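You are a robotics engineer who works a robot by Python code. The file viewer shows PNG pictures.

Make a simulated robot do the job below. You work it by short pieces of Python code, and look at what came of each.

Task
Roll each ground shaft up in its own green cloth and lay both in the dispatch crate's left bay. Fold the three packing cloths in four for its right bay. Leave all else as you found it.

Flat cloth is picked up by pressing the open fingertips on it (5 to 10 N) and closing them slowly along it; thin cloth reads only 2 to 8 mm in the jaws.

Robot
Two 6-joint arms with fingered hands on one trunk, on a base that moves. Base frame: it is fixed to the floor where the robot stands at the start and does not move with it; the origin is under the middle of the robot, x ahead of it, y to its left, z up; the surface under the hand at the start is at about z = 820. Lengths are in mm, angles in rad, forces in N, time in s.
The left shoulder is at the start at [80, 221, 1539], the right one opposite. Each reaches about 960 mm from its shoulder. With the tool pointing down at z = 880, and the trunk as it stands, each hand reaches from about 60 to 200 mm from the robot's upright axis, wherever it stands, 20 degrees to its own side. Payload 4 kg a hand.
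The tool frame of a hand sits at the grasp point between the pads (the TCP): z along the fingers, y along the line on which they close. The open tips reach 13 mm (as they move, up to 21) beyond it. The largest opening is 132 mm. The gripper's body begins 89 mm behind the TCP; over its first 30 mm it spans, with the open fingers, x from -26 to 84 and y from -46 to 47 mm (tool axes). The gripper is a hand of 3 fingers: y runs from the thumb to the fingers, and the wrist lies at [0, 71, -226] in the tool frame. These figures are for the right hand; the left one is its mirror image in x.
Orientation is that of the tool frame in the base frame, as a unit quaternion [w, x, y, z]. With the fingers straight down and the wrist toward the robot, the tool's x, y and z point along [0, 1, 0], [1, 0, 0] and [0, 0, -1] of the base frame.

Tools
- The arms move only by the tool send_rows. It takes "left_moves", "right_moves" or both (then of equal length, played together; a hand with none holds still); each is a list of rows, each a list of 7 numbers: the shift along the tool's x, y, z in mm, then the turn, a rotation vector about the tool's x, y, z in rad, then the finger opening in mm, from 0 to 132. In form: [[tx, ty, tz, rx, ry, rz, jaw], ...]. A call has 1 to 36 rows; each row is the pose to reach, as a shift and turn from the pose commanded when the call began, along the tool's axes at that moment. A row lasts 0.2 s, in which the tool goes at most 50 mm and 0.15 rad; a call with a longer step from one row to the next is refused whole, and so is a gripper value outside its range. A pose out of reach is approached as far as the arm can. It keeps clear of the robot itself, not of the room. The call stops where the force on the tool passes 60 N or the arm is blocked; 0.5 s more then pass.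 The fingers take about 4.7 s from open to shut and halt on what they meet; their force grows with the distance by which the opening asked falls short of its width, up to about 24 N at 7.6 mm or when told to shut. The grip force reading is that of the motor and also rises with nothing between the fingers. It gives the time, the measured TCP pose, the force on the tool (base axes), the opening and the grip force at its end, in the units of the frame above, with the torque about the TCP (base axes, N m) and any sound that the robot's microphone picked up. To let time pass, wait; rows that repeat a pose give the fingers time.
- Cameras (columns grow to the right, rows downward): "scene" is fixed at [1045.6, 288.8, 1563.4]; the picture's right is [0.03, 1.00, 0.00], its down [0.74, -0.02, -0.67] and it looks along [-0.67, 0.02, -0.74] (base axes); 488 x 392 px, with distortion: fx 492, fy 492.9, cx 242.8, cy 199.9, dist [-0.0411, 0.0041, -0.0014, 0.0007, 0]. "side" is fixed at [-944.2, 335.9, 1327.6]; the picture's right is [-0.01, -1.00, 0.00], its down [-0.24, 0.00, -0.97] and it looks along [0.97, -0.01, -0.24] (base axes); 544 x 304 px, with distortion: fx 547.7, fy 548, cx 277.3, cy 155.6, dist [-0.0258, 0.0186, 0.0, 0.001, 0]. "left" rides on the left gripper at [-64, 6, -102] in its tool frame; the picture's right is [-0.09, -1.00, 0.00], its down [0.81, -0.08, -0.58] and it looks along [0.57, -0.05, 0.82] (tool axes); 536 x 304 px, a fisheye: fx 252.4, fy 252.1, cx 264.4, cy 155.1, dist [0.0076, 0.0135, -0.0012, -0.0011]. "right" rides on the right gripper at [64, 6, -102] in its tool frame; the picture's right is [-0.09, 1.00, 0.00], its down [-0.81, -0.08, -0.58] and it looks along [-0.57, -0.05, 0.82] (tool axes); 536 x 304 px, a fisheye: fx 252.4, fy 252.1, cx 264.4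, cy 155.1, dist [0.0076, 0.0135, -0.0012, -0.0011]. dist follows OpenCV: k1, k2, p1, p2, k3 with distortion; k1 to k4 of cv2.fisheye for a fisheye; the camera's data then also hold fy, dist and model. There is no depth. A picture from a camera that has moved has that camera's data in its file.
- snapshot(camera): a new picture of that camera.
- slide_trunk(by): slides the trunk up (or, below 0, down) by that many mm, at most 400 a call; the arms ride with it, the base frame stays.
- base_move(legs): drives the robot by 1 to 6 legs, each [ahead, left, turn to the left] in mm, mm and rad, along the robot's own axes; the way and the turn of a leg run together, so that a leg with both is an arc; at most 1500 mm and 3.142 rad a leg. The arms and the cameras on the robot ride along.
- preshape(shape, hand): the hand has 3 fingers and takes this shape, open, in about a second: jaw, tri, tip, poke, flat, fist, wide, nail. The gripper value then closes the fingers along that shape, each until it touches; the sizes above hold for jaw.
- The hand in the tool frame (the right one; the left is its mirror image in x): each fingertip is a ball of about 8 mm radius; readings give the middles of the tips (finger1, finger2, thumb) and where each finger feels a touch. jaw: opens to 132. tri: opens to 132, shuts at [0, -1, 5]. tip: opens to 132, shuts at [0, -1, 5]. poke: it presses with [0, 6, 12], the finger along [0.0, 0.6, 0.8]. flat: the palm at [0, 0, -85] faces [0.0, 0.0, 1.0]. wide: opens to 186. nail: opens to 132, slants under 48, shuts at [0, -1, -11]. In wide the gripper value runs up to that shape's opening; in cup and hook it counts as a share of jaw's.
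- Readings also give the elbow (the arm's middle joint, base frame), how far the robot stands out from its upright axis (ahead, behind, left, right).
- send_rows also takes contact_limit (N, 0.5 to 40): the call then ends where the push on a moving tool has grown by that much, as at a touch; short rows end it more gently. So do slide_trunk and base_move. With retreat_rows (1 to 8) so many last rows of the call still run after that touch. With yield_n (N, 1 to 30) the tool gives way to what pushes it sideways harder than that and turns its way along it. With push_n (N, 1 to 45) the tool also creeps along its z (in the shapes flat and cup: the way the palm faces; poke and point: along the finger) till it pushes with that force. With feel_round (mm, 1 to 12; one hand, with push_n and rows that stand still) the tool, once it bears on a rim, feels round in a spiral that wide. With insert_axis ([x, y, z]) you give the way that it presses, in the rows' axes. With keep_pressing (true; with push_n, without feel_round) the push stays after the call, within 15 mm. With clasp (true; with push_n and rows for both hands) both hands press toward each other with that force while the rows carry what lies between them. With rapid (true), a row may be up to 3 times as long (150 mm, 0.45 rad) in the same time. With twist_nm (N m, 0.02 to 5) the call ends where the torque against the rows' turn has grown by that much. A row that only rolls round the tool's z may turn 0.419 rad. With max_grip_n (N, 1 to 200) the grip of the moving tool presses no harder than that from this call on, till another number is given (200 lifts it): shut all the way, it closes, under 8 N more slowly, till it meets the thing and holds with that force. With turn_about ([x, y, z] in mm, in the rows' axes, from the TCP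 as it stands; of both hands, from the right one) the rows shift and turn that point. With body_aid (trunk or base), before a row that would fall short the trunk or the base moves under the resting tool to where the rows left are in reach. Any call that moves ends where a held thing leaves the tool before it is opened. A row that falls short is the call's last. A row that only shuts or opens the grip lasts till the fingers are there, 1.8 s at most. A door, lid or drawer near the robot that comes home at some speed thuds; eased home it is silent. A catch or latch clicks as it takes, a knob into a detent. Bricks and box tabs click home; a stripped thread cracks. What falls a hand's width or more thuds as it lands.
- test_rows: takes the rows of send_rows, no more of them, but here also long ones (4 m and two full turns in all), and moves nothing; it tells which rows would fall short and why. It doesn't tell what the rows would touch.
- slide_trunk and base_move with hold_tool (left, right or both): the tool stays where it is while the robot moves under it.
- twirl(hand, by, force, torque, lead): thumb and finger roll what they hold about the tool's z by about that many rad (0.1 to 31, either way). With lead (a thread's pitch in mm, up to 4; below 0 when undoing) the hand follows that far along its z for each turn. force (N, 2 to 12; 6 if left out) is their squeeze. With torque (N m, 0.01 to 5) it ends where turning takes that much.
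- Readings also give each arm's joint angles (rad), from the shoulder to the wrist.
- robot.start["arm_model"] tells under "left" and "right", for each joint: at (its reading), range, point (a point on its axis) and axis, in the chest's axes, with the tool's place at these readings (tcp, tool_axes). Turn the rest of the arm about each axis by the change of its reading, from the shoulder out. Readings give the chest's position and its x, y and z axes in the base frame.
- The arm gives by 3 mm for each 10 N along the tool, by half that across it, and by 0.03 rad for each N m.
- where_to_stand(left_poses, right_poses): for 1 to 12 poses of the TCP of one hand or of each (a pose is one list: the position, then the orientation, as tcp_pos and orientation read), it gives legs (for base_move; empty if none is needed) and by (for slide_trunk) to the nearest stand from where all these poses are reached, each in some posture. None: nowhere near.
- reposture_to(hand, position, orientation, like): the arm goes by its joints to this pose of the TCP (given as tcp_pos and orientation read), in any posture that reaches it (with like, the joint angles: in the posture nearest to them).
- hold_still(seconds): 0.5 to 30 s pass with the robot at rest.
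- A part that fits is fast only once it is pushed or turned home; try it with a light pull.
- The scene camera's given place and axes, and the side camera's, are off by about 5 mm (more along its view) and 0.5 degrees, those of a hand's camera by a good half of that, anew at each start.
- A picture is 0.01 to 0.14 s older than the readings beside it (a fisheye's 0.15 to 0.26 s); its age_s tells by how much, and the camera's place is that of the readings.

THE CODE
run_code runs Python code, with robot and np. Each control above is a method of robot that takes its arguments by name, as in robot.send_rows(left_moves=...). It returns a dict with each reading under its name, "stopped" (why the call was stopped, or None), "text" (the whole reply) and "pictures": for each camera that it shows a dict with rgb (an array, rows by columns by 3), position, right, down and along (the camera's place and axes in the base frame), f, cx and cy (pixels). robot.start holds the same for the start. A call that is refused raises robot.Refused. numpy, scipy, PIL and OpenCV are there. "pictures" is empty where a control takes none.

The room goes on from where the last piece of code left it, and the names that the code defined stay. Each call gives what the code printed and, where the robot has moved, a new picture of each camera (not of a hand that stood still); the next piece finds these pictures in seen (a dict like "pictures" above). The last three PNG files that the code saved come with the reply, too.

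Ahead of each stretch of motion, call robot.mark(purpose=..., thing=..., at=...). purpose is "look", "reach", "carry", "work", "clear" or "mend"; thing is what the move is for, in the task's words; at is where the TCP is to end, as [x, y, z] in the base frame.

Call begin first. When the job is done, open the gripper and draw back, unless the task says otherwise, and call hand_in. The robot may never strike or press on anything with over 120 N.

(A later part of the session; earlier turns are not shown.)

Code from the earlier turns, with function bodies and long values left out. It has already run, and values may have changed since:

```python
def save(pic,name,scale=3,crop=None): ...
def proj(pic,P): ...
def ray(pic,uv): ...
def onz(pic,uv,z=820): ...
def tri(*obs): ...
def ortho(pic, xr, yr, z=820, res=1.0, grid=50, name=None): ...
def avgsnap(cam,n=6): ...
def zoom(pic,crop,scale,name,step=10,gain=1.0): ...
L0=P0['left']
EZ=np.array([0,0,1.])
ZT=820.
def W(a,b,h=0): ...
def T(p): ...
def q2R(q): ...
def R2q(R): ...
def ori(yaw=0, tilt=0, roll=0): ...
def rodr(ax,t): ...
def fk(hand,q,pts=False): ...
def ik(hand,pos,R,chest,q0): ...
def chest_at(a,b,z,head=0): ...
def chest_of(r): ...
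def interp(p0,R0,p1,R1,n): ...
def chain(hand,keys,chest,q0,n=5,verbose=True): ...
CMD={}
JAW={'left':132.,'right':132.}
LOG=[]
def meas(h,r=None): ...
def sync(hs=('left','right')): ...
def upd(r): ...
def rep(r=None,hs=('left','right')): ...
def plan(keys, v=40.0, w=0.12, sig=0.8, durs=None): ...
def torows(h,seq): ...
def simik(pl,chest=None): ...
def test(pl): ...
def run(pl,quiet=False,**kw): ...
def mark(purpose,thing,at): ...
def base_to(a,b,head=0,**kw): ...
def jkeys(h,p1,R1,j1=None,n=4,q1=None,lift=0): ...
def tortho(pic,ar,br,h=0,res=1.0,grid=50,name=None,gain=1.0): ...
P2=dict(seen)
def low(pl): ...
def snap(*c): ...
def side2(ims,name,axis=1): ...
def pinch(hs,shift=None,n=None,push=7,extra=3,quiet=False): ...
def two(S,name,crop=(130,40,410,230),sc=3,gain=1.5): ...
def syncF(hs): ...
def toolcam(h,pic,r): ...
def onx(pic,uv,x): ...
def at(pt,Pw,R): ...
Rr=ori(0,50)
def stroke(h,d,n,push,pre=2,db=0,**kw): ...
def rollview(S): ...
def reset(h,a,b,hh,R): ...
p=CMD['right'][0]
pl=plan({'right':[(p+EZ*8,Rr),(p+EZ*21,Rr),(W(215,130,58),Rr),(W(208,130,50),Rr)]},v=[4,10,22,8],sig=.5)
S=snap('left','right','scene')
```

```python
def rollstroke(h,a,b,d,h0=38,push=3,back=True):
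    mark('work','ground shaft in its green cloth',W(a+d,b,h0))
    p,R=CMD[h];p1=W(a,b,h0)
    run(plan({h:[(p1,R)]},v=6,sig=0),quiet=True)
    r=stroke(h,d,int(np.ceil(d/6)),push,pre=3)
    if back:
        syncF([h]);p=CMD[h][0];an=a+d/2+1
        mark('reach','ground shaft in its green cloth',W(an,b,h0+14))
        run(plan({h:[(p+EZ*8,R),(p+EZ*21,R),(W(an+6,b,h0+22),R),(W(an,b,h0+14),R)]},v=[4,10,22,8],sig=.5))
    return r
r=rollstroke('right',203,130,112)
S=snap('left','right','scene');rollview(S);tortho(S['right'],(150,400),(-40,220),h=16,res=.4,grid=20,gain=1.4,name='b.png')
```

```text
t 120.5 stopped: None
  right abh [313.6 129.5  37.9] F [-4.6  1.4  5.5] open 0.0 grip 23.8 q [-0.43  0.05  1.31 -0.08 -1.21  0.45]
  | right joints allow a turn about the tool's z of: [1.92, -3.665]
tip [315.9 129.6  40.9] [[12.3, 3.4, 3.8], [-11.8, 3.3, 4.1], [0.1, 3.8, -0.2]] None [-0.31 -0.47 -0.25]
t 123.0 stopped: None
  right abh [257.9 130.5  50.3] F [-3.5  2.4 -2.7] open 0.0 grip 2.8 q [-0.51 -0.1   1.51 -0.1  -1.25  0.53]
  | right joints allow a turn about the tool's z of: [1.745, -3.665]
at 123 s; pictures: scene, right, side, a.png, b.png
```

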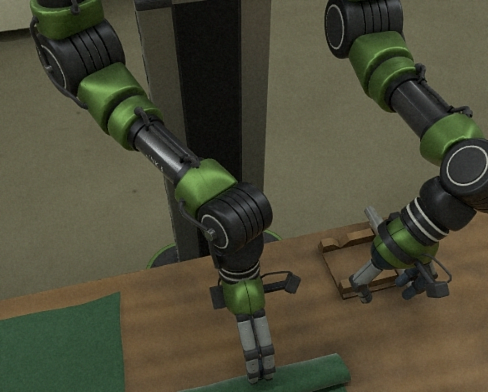

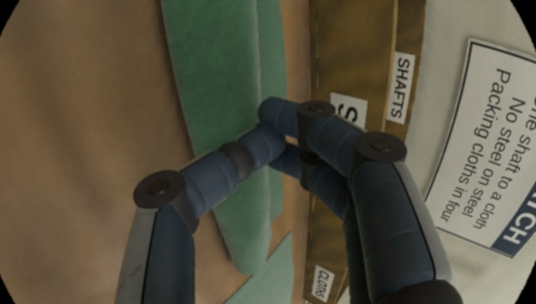

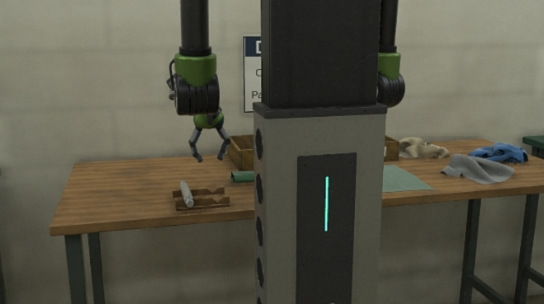

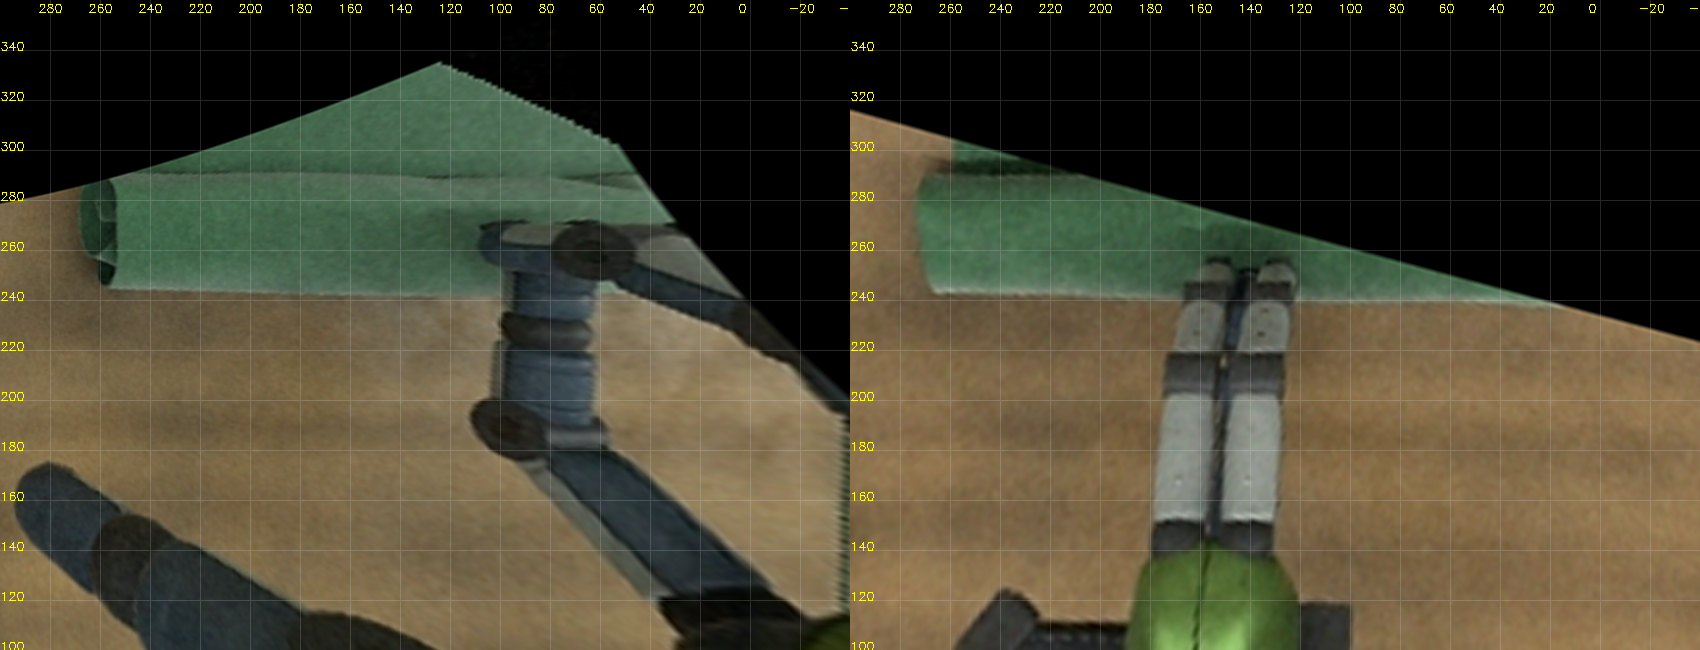

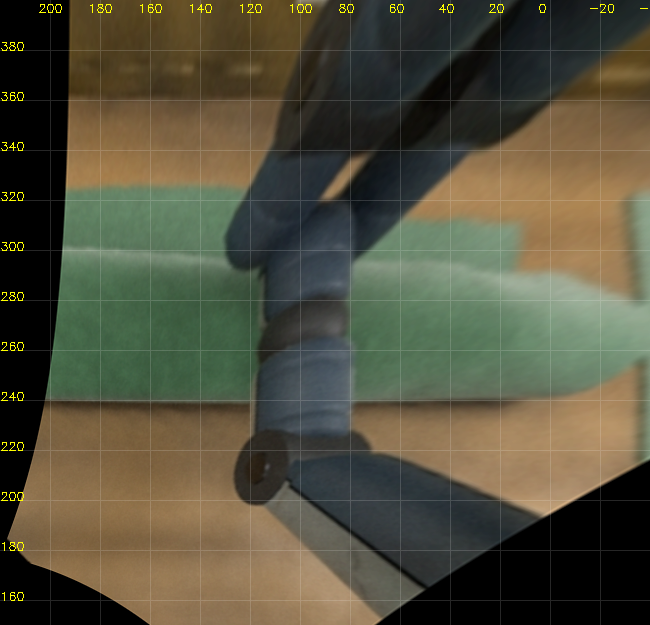

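```python
tortho(S['right'],(280,440),(-40,220),h=0,res=.3,grid=10,gain=1.4,name='b.png')
print(T(onz(S['right'],[(308,30),(310,80)],ZT)).round(1))
for k in (P2['right'],L0): pass
print(T(onz(L0,[(210,60),(222,130)],ZT)).round(1))
```

```text
[[386.2 164.5   0. ]
 [387.1 115.3   0. ]]
[[378.4  27.3   0. ]
 [380.1 133.1   0. ]]
at 123 s; pictures: b.png
```

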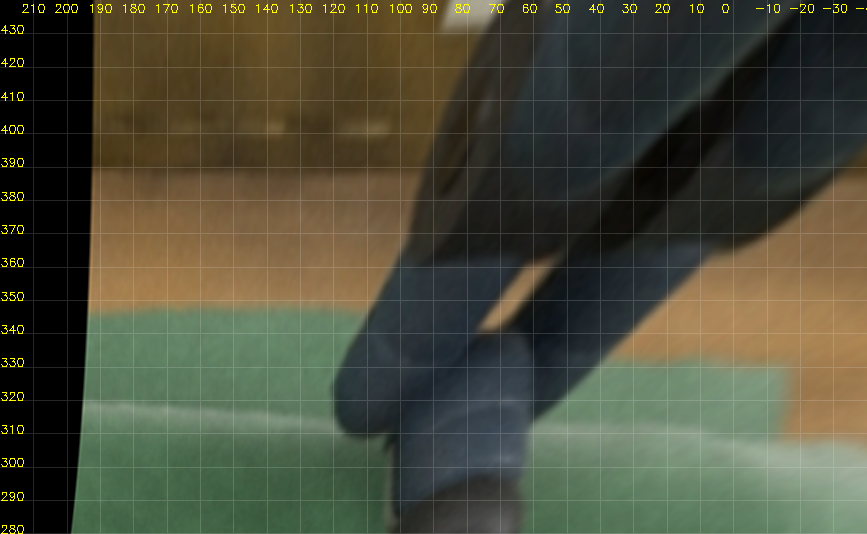

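```python
r=rollstroke('right',262,130,97,h0=39)
S=snap('left','right','scene');rollview(S);tortho(S['right'],(200,400),(-40,220),h=16,res=.4,grid=20,gain=1.4,name='b.png')
```

```text
t 128.7 stopped: None
  right abh [356.8 130.9  39.6] F [-5.7  0.5  4.6] open 0.0 grip 24.5 q [-0.39  0.16  1.18 -0.08 -1.18  0.42]
  | right joints allow a turn about the tool's z of: [2.094, -3.491]
tip [359.  131.5  42.7] [[11.5, 3.3, 4.6], [-12.1, 3.2, 4.2], [0.6, 3.8, -0.3]] None [-0.28 -0.52 -0.19]
t 131.0 stopped: None
  right abh [309.8 129.9  52.2] F [-3.4  2.4 -2.7] open 0.0 grip 3.0 q [-0.44  0.02  1.39 -0.08 -1.24  0.47]
  | right joints allow a turn about the tool's z of: [1.92, -3.665]
at 131 s; pictures: scene, right, side, a.png, b.png
```

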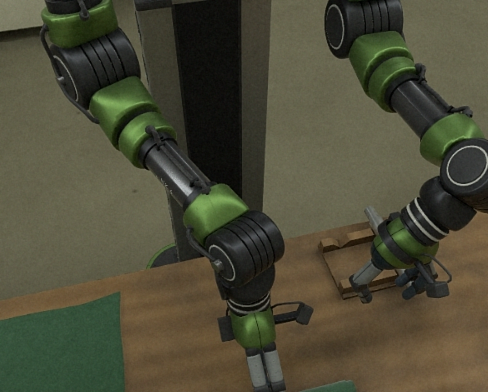

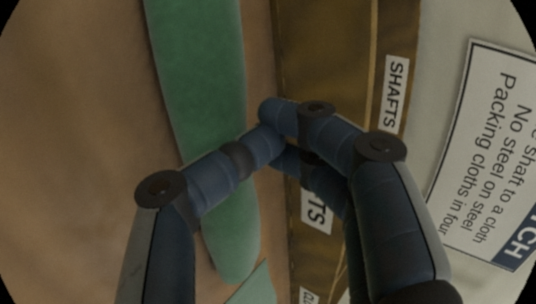

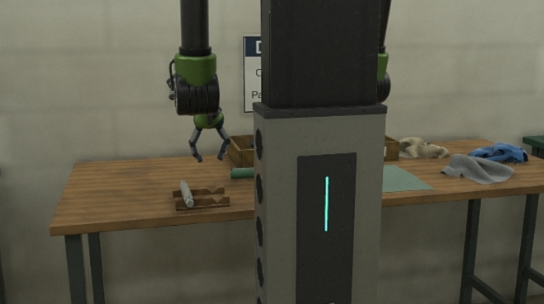

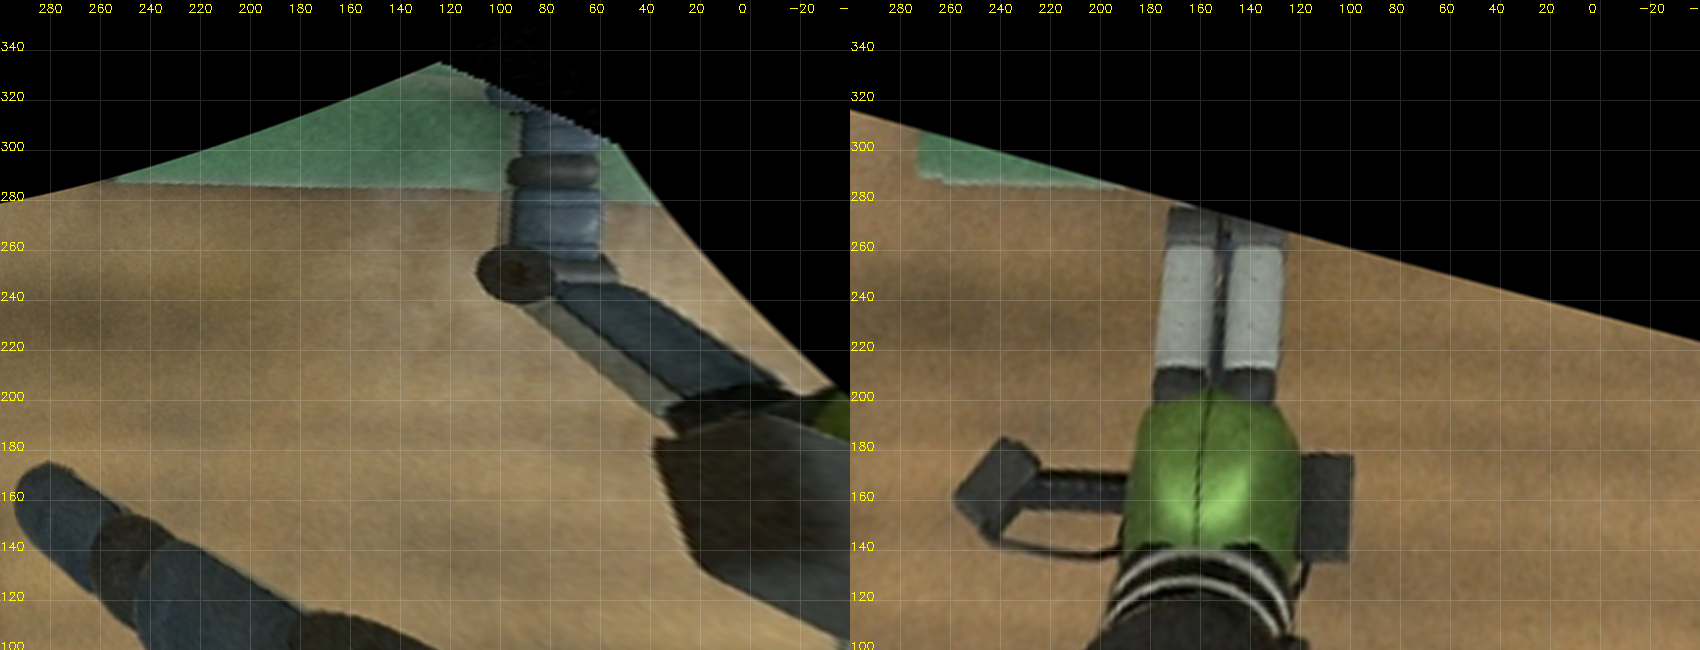

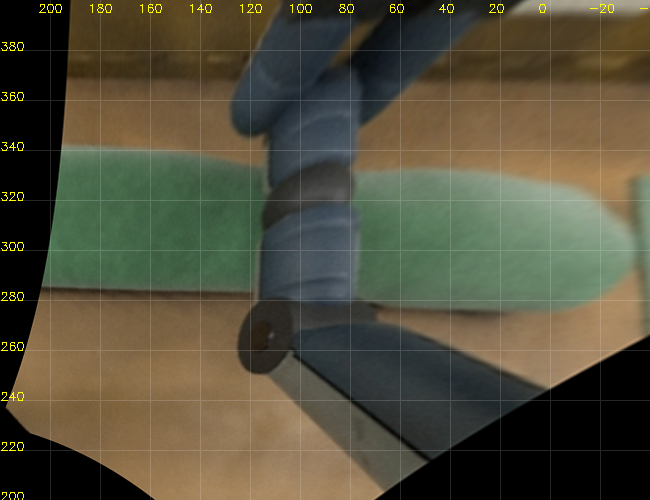

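```python
r=rollstroke('right',304,131,55,h0=40,back=False)
syncF(['right']);p=CMD['right'][0];Rg=ori(0,18)
mark('reach','ground shaft in its green cloth',W(322,131,70))
pl=plan({'right':[(p+EZ*8,Rr,0),(p+EZ*22,Rr,0),(W(335,131,80),ori(0,36),26),(W(320,131,72),Rg,54)]},v=[4,10,22,12],sig=.5)
simik(pl);r=test(pl)
if 'short' not in r['text']: r=run(pl)
S=snap('left','right','scene');tortho(S['right'],(240,420),(-40,220),h=17,res=.3,grid=10,gain=1.4,name='b.png')
```

```text
t 135.3 stopped: None
  right abh [357.8 130.9  36.6] F [-5.2  1.3  4.2] open 0.0 grip 24.1 q [-0.39  0.16  1.16 -0.08 -1.15  0.43]
  | right joints allow a turn about the tool's z of: [2.269, -3.491]
tip [360.  131.2  40.4] [[12.8, 2.7, 4.6], [-11.9, 2.6, 4.5], [0.3, 4.4, -0.7]] None [-0.35 -0.72 -0.31]
 ik right rows 15 worst 0.0 at 12 margin 0.18 dq 0.08 [-0.33  0.38  1.08  0.12 -1.82  0.34]
every row is in reach
right fingertips at the last pose, as now bent (base frame): [[823.0, 343.0, 888.0], [829.0, 319.0, 888.0], [825.0, 331.0, 893.0]]
t 139.1 stopped: None
  right abh [318.5 131.4  71. ] F [-1.4  1.  -1.1] open 53.0 grip 0.1 q [-0.33  0.35  1.12  0.12 -1.83  0.34]
  | right joints allow a turn about the tool's z of: [2.618, -3.491]
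at 139 s; pictures: scene, right, side, b.png
```

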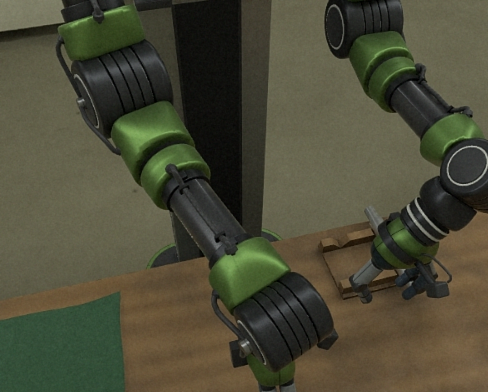

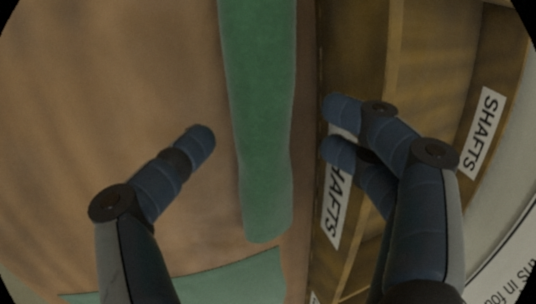

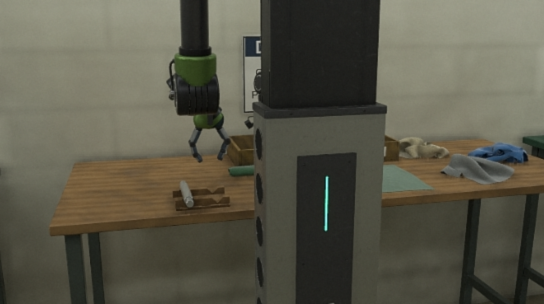

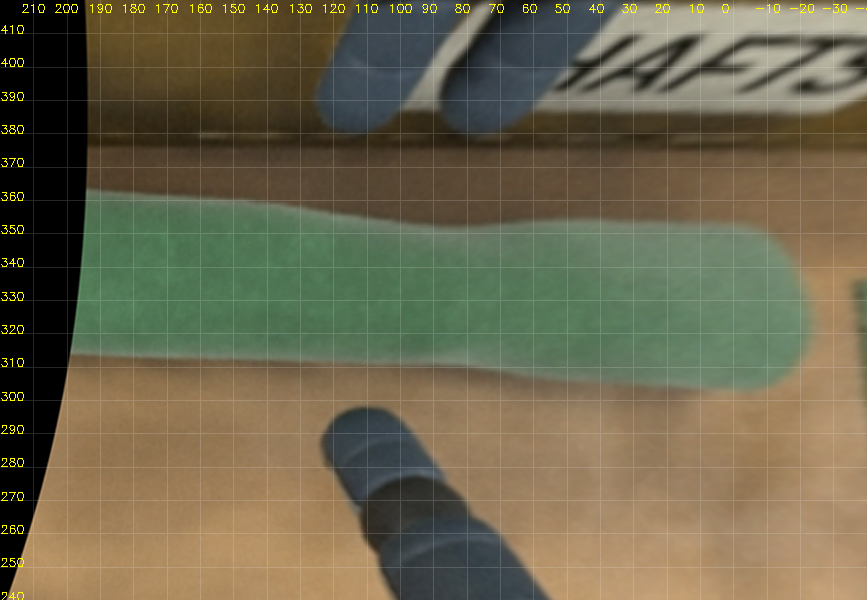

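```python
Rg=ori(-3,13)
mark('reach','ground shaft in its green cloth',W(329,129,19))
pl=plan({'right':[(W(323,129,45),Rg,50),(W(323.5,129,20.5),Rg,50)]},v=[12,6],sig=.5)
simik(pl);r=run(pl,contact_limit=6)
if not r['stopped']:
    pl=plan({'right':[(W(329,129,19),Rg,32),(None,None,0)]},v=2,sig=0,durs=[4,2]);pl['right']+=pl['right'][-1:]*3
    r=run(pl);print(r['right_fingertips'],r.get('right_touch'))
S=snap('right');zoom(S['right'],(100,0,436,304),3,'b.png',gain=1.3,step=20)
```

```text
ik right rows 8 worst 0.0 at 5 margin 0.19 dq 0.11 [-0.31  0.54  0.65  0.16 -1.64  0.33]
t 142.1 stopped: stopped in row 8 (right hand): the force on the tool changed by as much as was asked; the commanded pose now lies on the row's line, as far along as the tool got
  right abh [323.1 128.8  22.9] F [-0.3  0.9  0. ] open 50.5 grip 0.1 q [-0.31  0.5   0.74  0.16 -1.68  0.34]
  | right joints allow a turn about the tool's z of: [2.443, -3.316] | stopped in row 8 (right hand): the force on the tool changed by as much as was asked; the commanded pose now lies on the row's line, as far along as the tool got
at 142 s; pictures: scene, right, side, b.png
```

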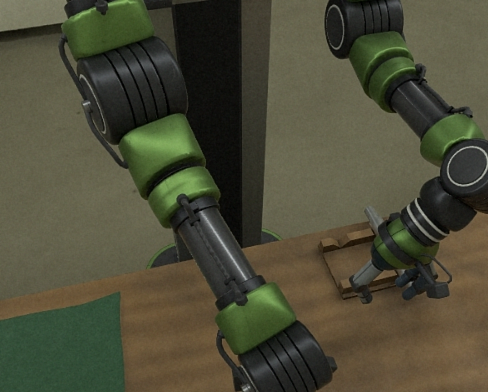

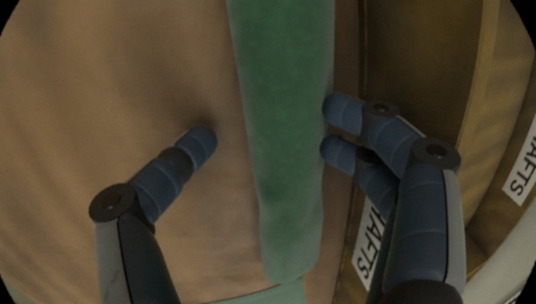

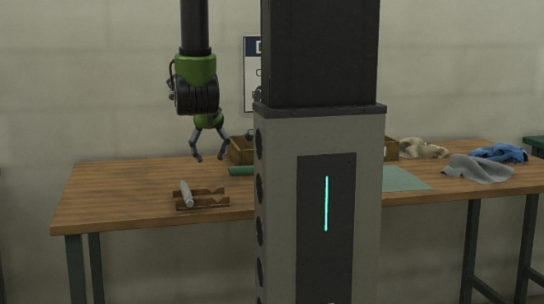

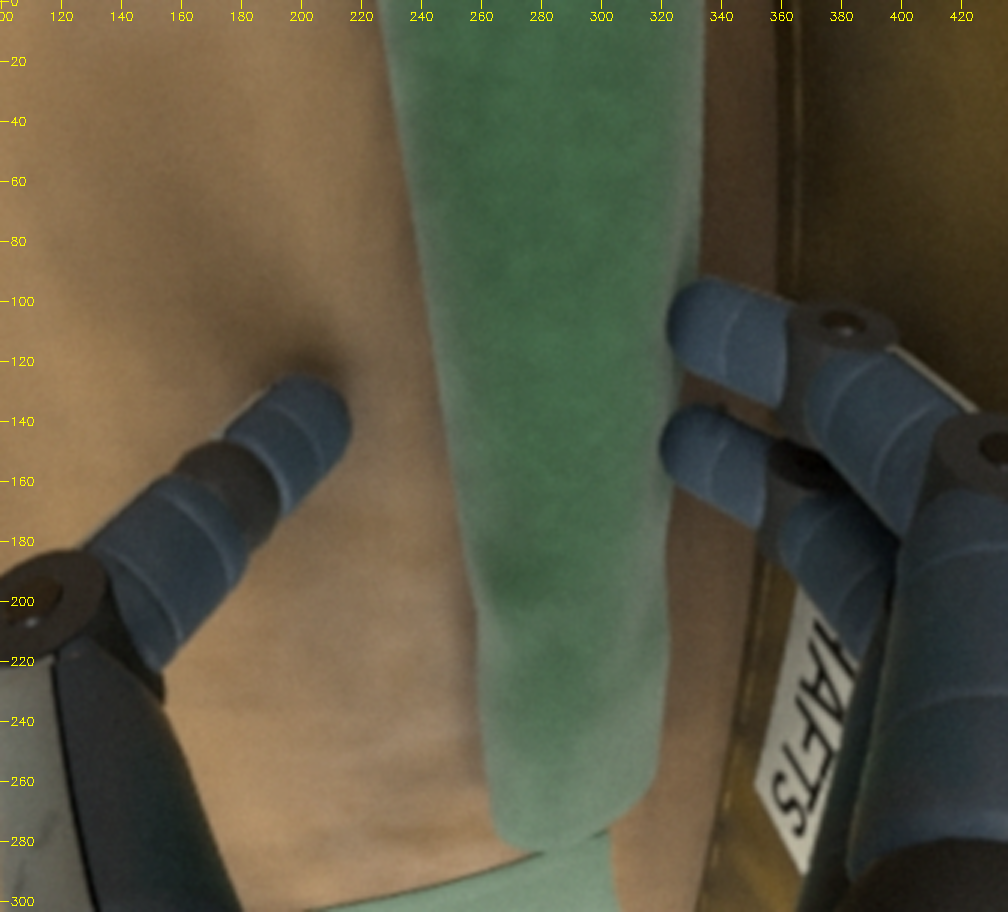

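```python
sync(['right']);JAW['right']=50
Rg=ori(-3,11)
pl=plan({'right':[(W(329,129,20),Rg,32),(None,None,0)]},v=2,sig=0,durs=[4,2]);pl['right']+=pl['right'][-1:]*4
r=run(pl);print(r['right_fingertips'],r.get('right_touch'))
S=snap('right');zoom(S['right'],(100,0,436,304),3,'b.png',gain=1.3,step=20)
for ar,cz in((-246,1539),(-130,1539),(-130,1450),(-100,1480),(-150,1400)):
    print(ar,cz)
    chain('right',[('lift',W(329+ar+246,129,150),ori(0,25)),('near',W(460,40,30),ori(0,13)),('far',W(540,40,30),ori(0,15)),('farup',W(540,40,140),ori(0,25))],chest_at(ar,189,cz),r['right_joint angles'])
```

```text
t 145.3 stopped: None
  right abh [328.9 129.5  21.5] F [0.2 0.1 3.6] open 25.0 grip 24.3 q [-0.3   0.58  0.58  0.16 -1.64  0.32]
  | left_mean force: [-0.38, 0.47, -0.35] | right_mean force: [0.16, 0.15, 3.2] | right joints allow a turn about the tool's z of: [2.618, -3.491]
[[12.6, 22.3, 5.6], [-11.8, 21.5, 5.8], [0.0, -19.5, 3.4]] None
-246 1539
   ('lift', 0, 0, 0.05, [-0.33, 0.31, 1.39, 0.09, -1.96, 0.36])
   ('near', 54, 54, 0.18, [-0.11, 0.83, 0.21, 0.05, -1.33, 0.09])
   ('far', 100, 100, 0.18, [-0.1, 0.85, 0.21, 0.04, -1.2, 0.08])
   ('farup', 33, 86, 0.18, [-0.11, 0.98, 0.21, 0.03, -1.34, 0.09])
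-130 1539
   ('lift', 0, 0, 0.05, [-0.33, 0.31, 1.39, 0.09, -1.96, 0.36])
   ('near', 0, 0, 0.33, [-0.14, 0.56, 0.64, 0.06, -1.68, 0.13])
   ('far', 28, 28, 0.18, [-0.12, 0.81, 0.21, 0.05, -1.36, 0.1])
   ('farup', 0, 14, 0.2, [-0.13, 0.54, 1.0, 0.03, -1.81, 0.13])
-130 1450
   ('lift', 37, 37, 0.0, [-0.34, 0.26, 1.66, 0.09, -2.01, 0.39])
   ('near', 3, 33, 0.0, [-0.14, 0.45, 1.1, 0.07, -2.01, 0.15])
   ('far', 0, 0, 0.25, [-0.12, 0.76, 0.56, 0.05, -1.76, 0.12])
   ('farup', 14, 14, 0.0, [-0.13, 0.52, 1.27, 0.04, -2.01, 0.14])
-100 1480
   ('lift', 22, 22, 0.0, [-0.34, 0.28, 1.57, 0.09, -2.01, 0.38])
   ('near', 0, 18, 0.03, [-0.14, 0.36, 1.15, 0.07, -1.98, 0.16])
   ('far', 0, 0, 0.24, [-0.13, 0.65, 0.68, 0.05, -1.76, 0.12])
   ('farup', 8, 8, 0.0, [-0.14, 0.43, 1.34, 0.04, -2.01, 0.15])
-150 1400
   ('lift', 61, 61, 0.0, [-0.34, 0.23, 1.8, 0.09, -2.01, 0.4])
   ('near', 29, 57, 0.0, [-0.13, 0.48, 1.15, 0.07, -2.01, 0.16])
   ('far', 0, 21, 0.13, [-0.12, 0.79, 0.65, 0.05, -1.88, 0.12])
   ('farup', 33, 33, 0.0, [-0.13, 0.58, 1.28, 0.03, -2.01, 0.15])
at 145 s; pictures: scene, right, side, b.png
```

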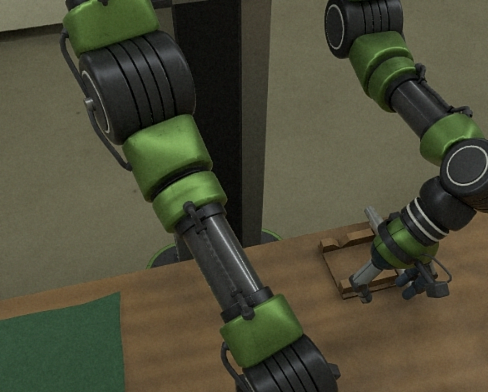

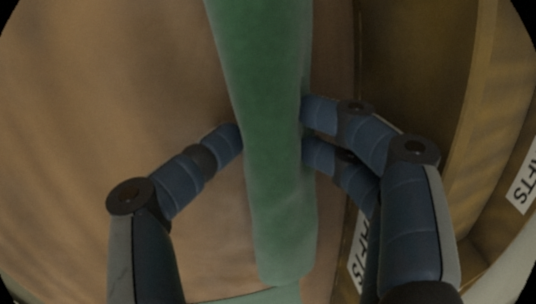

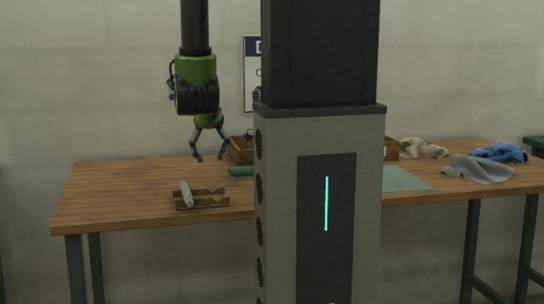

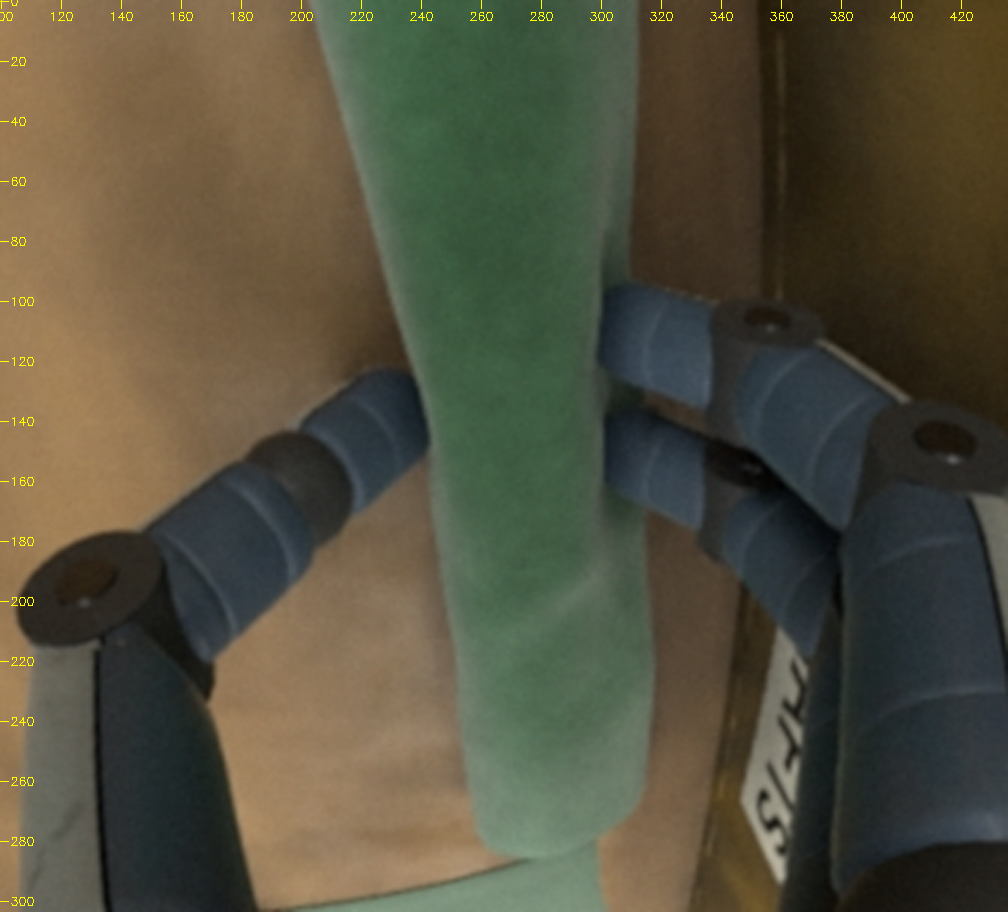

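```python
pl=plan({'left':[(W(110,415,95),ori(90),50),(W(92,422.5,70),ori(90),48),(W(91,422,35),ori(90),42)]},v=[35,20,12])
simik(pl);r=test(pl)
if 'short' not in r['text']:
    mark('reach','second ground shaft',W(91,422,35));r=run(pl)
    pl=plan({'left':[(None,None,8)]},sig=0);pl['left']+=pl['left'][-1:]*2
    r=run(pl);print(r['left_fingertips'])
```

```text
ik left rows 11 worst 0.0 at 2 margin 0.25 dq 0.07 [ 0.31 -0.28  1.7   0.66 -1.66  1.24]
every row is in reach
left fingertips at the last pose, as now bent (base frame): [[537.0, 593.0, 849.0], [514.0, 588.0, 849.0], [539.0, 531.0, 850.0]]
t 148.0 stopped: None
  left abh [ 89.5 423.5  34.2] F [-0.4  0.9 -0.3] open 42.5 grip 0.0 q [ 0.32 -0.28  1.71  0.66 -1.66  1.23]
  | left joints allow a turn about the tool's z of: [0.698, -0.524]
t 151.5 stopped: None
  left abh [ 89.7 423.2  33.7] F [-0.1  0.8 -0.2] open 25.0 grip 23.7 q [ 0.32 -0.28  1.71  0.66 -1.66  1.23]
  | left_mean force: [-0.78, 0.75, -0.41] | left_touch: [[-11.3, 13.4, 4.5], [10.7, 12.8, 3.8], [-0.3, -10.9, 2.1]] | right_mean force: [0.45, -0.07, 3.98] | left joints allow a turn about the tool's z of: [0.698, -0.524]
[[-12.2, 18.9, 3.4], [12.0, 19.0, 4.5], [0.2, -17.2, 2.0]]
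at 152 s; pictures: scene, left, side
```

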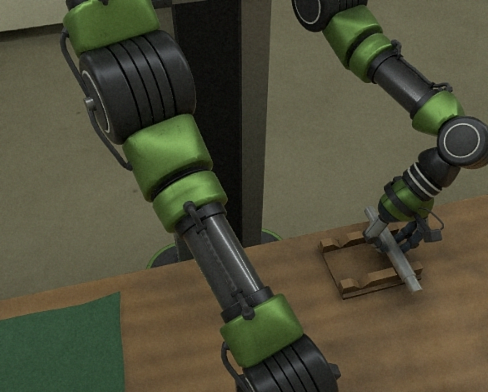

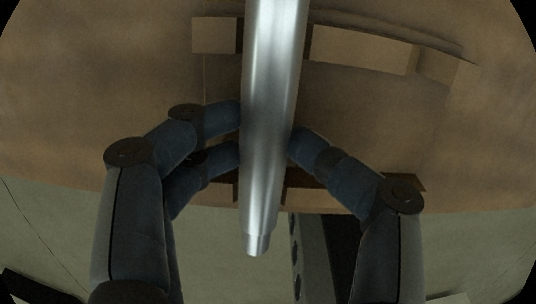

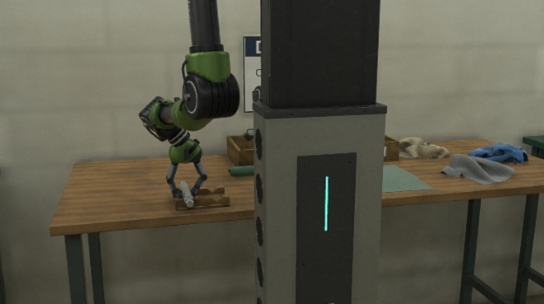

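```python
syncF(['right'])
pl=plan({'left':[(W(91,422,80),ori(90)),(W(120,390,112),ori(80))],
         'right':[(W(327,127,70),ori(-3,15)),(W(335,85,145),ori(0,25))]},v=[14,25])
simik(pl);r=test(pl)
if 'short' not in r['text']:
    mark('carry','ground shaft in its green cloth',W(335,85,145));r=run(pl);print(r['right_fingertips'],r['right_moment'])
S=snap('left','right','side');zoom(S['right'],(0,0,536,304),3,'b.png',gain=1.3,step=20)
```

```text
ik left rows 10 worst 0.0 at 0 margin 0.15 dq 0.04 [ 0.17 -0.22  1.88  0.68 -1.86  1.36]
 ik right rows 10 worst 0.0 at 6 margin 0.04 dq 0.13 [-0.24  0.27  1.44  0.07 -1.97  0.26]
every row is in reach
left fingertips at the last pose, as now bent (base frame): [[579.0, 557.0, 927.0], [555.0, 555.0, 926.0], [569.0, 520.0, 929.0]]
right fingertips at the last pose, as now bent (base frame): [[866.0, 305.0, 969.0], [873.0, 282.0, 968.0], [831.0, 284.0, 953.0]]
t 156.2 stopped: None
  left abh [119.  390.5 111.9] F [ 0.   1.3 -7.3] open 23.2 grip 23.8 q [ 0.17 -0.23  1.89  0.68 -1.86  1.36]
  right abh [333.1  84.4 145.3] F [-2.7  1.6 -2.3] open 7.8 grip 24.2 q [-0.25  0.26  1.46  0.07 -1.98  0.27]
  | left_touch: [[-11.8, 13.2, 4.7], [11.6, 12.7, 5.2], [-0.2, -12.2, 2.6]] | left joints allow a turn about the tool's z of: [0.175, -1.571] | right joints allow a turn about the tool's z of: [2.793, -3.316]
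[[11.5, 6.9, 2.8], [-11.4, 8.5, 2.4], [0.0, -4.2, -0.8]] [-0.11, -0.46, -0.09]
at 157 s; pictures: scene, right, left, side, b.png
```

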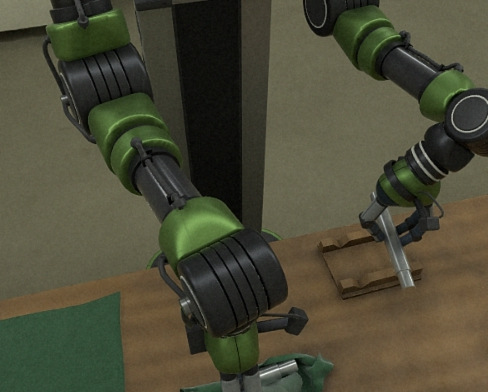

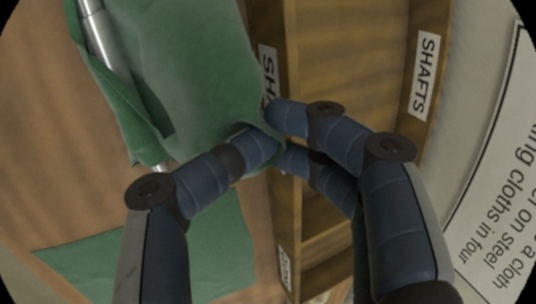

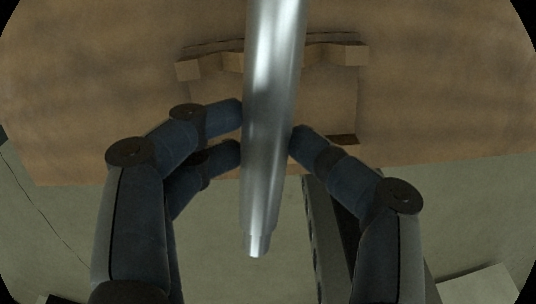

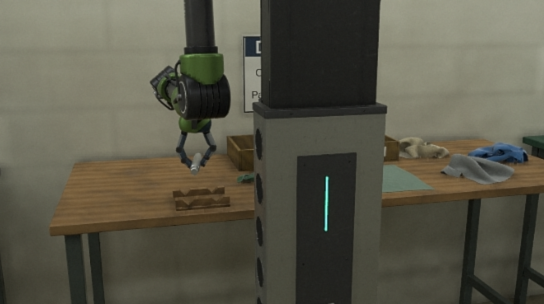

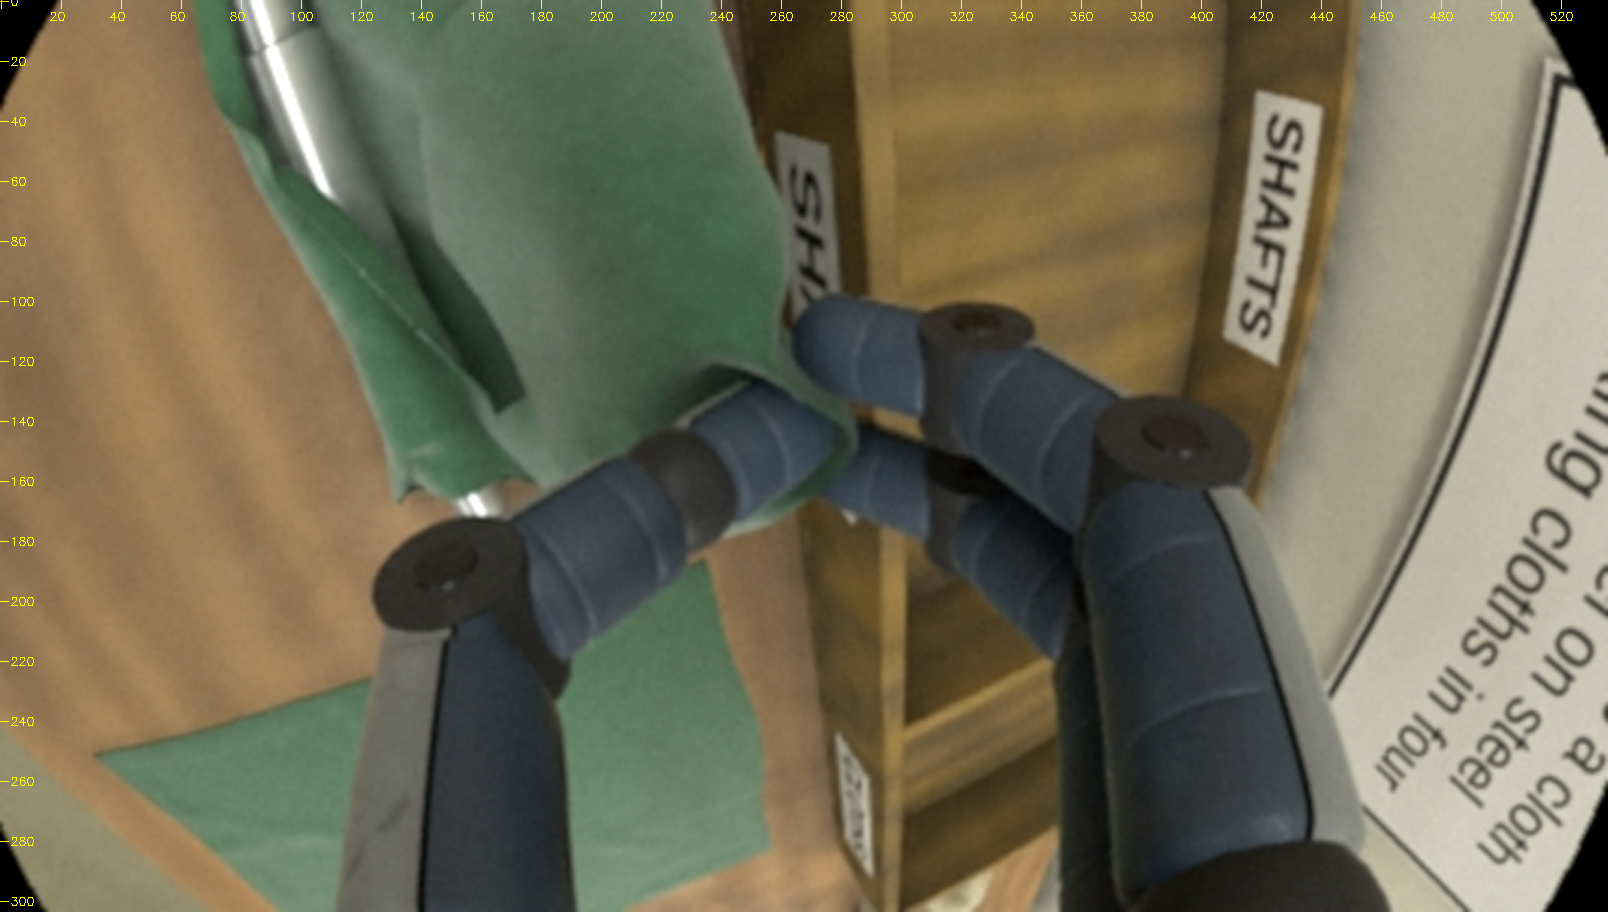

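```python
S=snap('left','right','side','scene')
print(LOG[-1]['text'][-600:])
zoom(S['scene'],(150,310,370,392),7,'a.png',gain=1.5,step=20)
tortho(S['right'],(150,450),(-80,260),h=14,res=.35,grid=20,gain=1.4,name='b.png')
tortho(S['right'],(330,700),(-250,260),h=80,res=.5,grid=20,gain=1.4,name='c.png')
```

```text
gripper_force: 24.2
right_shape: jaw
right_fingertips: [[11.5, 6.9, 2.8], [-11.4, 8.5, 2.4], [0.0, -4.2, -0.8]]
right_joint angles: [-0.246, 0.26, 0.0, 1.464, 0.07, -1.984, 0.272]
right_elbow: [511.0, 123.0, 1186.0]
left joints allow a turn about the tool's z of: [0.175, -1.571]
right joints allow a turn about the tool's z of: [2.793, -3.316]
trunk travel left (down, up): [-791.0, 49.0]
robot x, y, heading: [260.1, 256.4, 0.236]
stands out: [610.0, 290.0, 330.0, 310.0]
chest position: [266.9, 259.1, 1538.7]
chest axes: [[0.9727, 0.232, -0.0022], [-0.232, 0.9727, -0.0006], [0.002, 0.0011, 1.0]]
at 158 s; pictures: a.png, b.png, c.png
```

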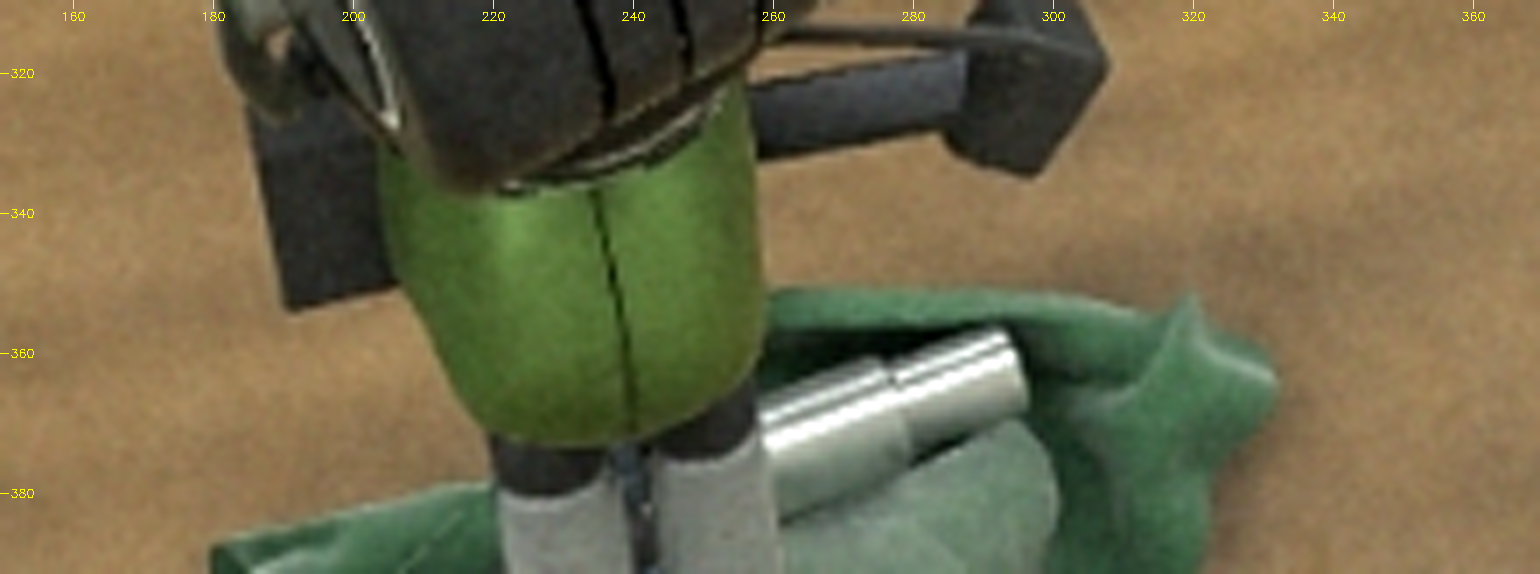

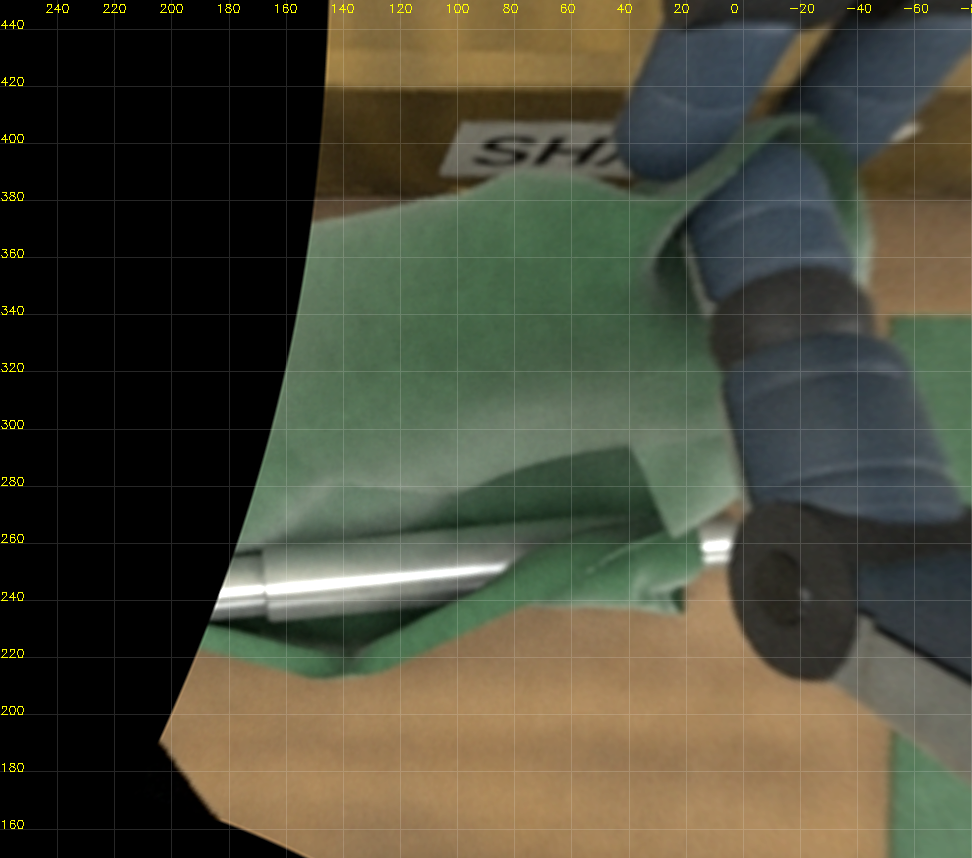

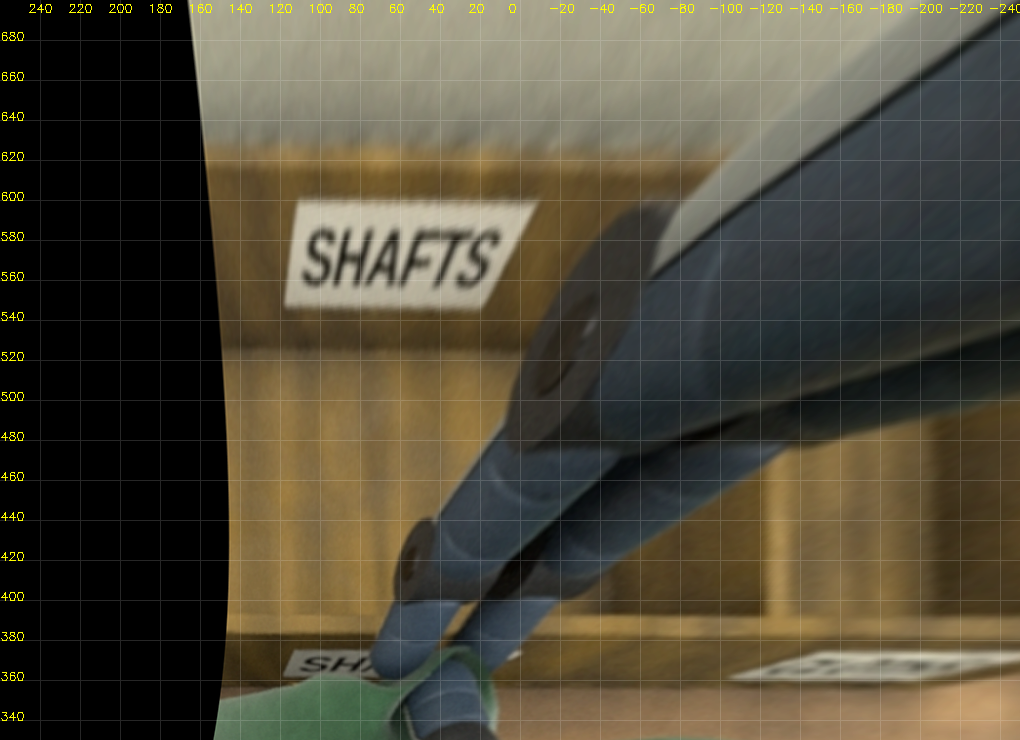

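```python
mark('mend','second ground shaft',W(91,422,35))
pl=plan({'left':[(W(92,421,75),ori(90)),(W(91,421.5,44),ori(90))]},v=[22,12]);r=run(pl,quiet=True)
r=run(plan({'left':[(W(91,421.5,32),ori(90))]},v=3,sig=0),contact_limit=5)
sync(['left'])
pl=plan({'left':[(CMD['left'][0]-EZ*1,None,20),(None,None,42),(W(95,420,85),ori(90),44),(W(190,335,150),ori(90),44)]},v=[5,5,18,35],sig=.5)
r=run(pl)
S=snap('left','right','side','scene')
tortho(S['left'],(100,350),(-80,300),h=14,res=.35,grid=20,gain=1.4,name='b.png')
```

```text
t 161.8 stopped: stopped in row 4 (left hand): the force on the tool changed by as much as was asked; the commanded pose now lies on the row's line, as far along as the tool got
  left abh [ 89.6 422.5  34.6] F [-0.1  0.5 -6. ] open 23.0 grip 23.5 q [ 0.32 -0.28  1.71  0.66 -1.66  1.23]
  | left_touch: [[-11.4, 13.8, 5.6], [10.9, 13.0, 5.4], [-0.1, -11.3, 2.4]] | left joints allow a turn about the tool's z of: [0.698, -0.524] | stopped in row 4 (left hand): the force on the tool changed by as much as was asked; the commanded pose now lies on the row's line, as far along as the tool got
t 166.1 stopped: None
  left abh [189.6 334.2 150.1] F [-0.5  0.8 -0.7] open 43.2 grip 0.1 q [-0.02 -0.08  1.87  0.7  -1.72  1.72]
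  | left joints allow a turn about the tool's z of: [0.349, -1.222]
at 166 s; pictures: scene, left, side, b.png
```

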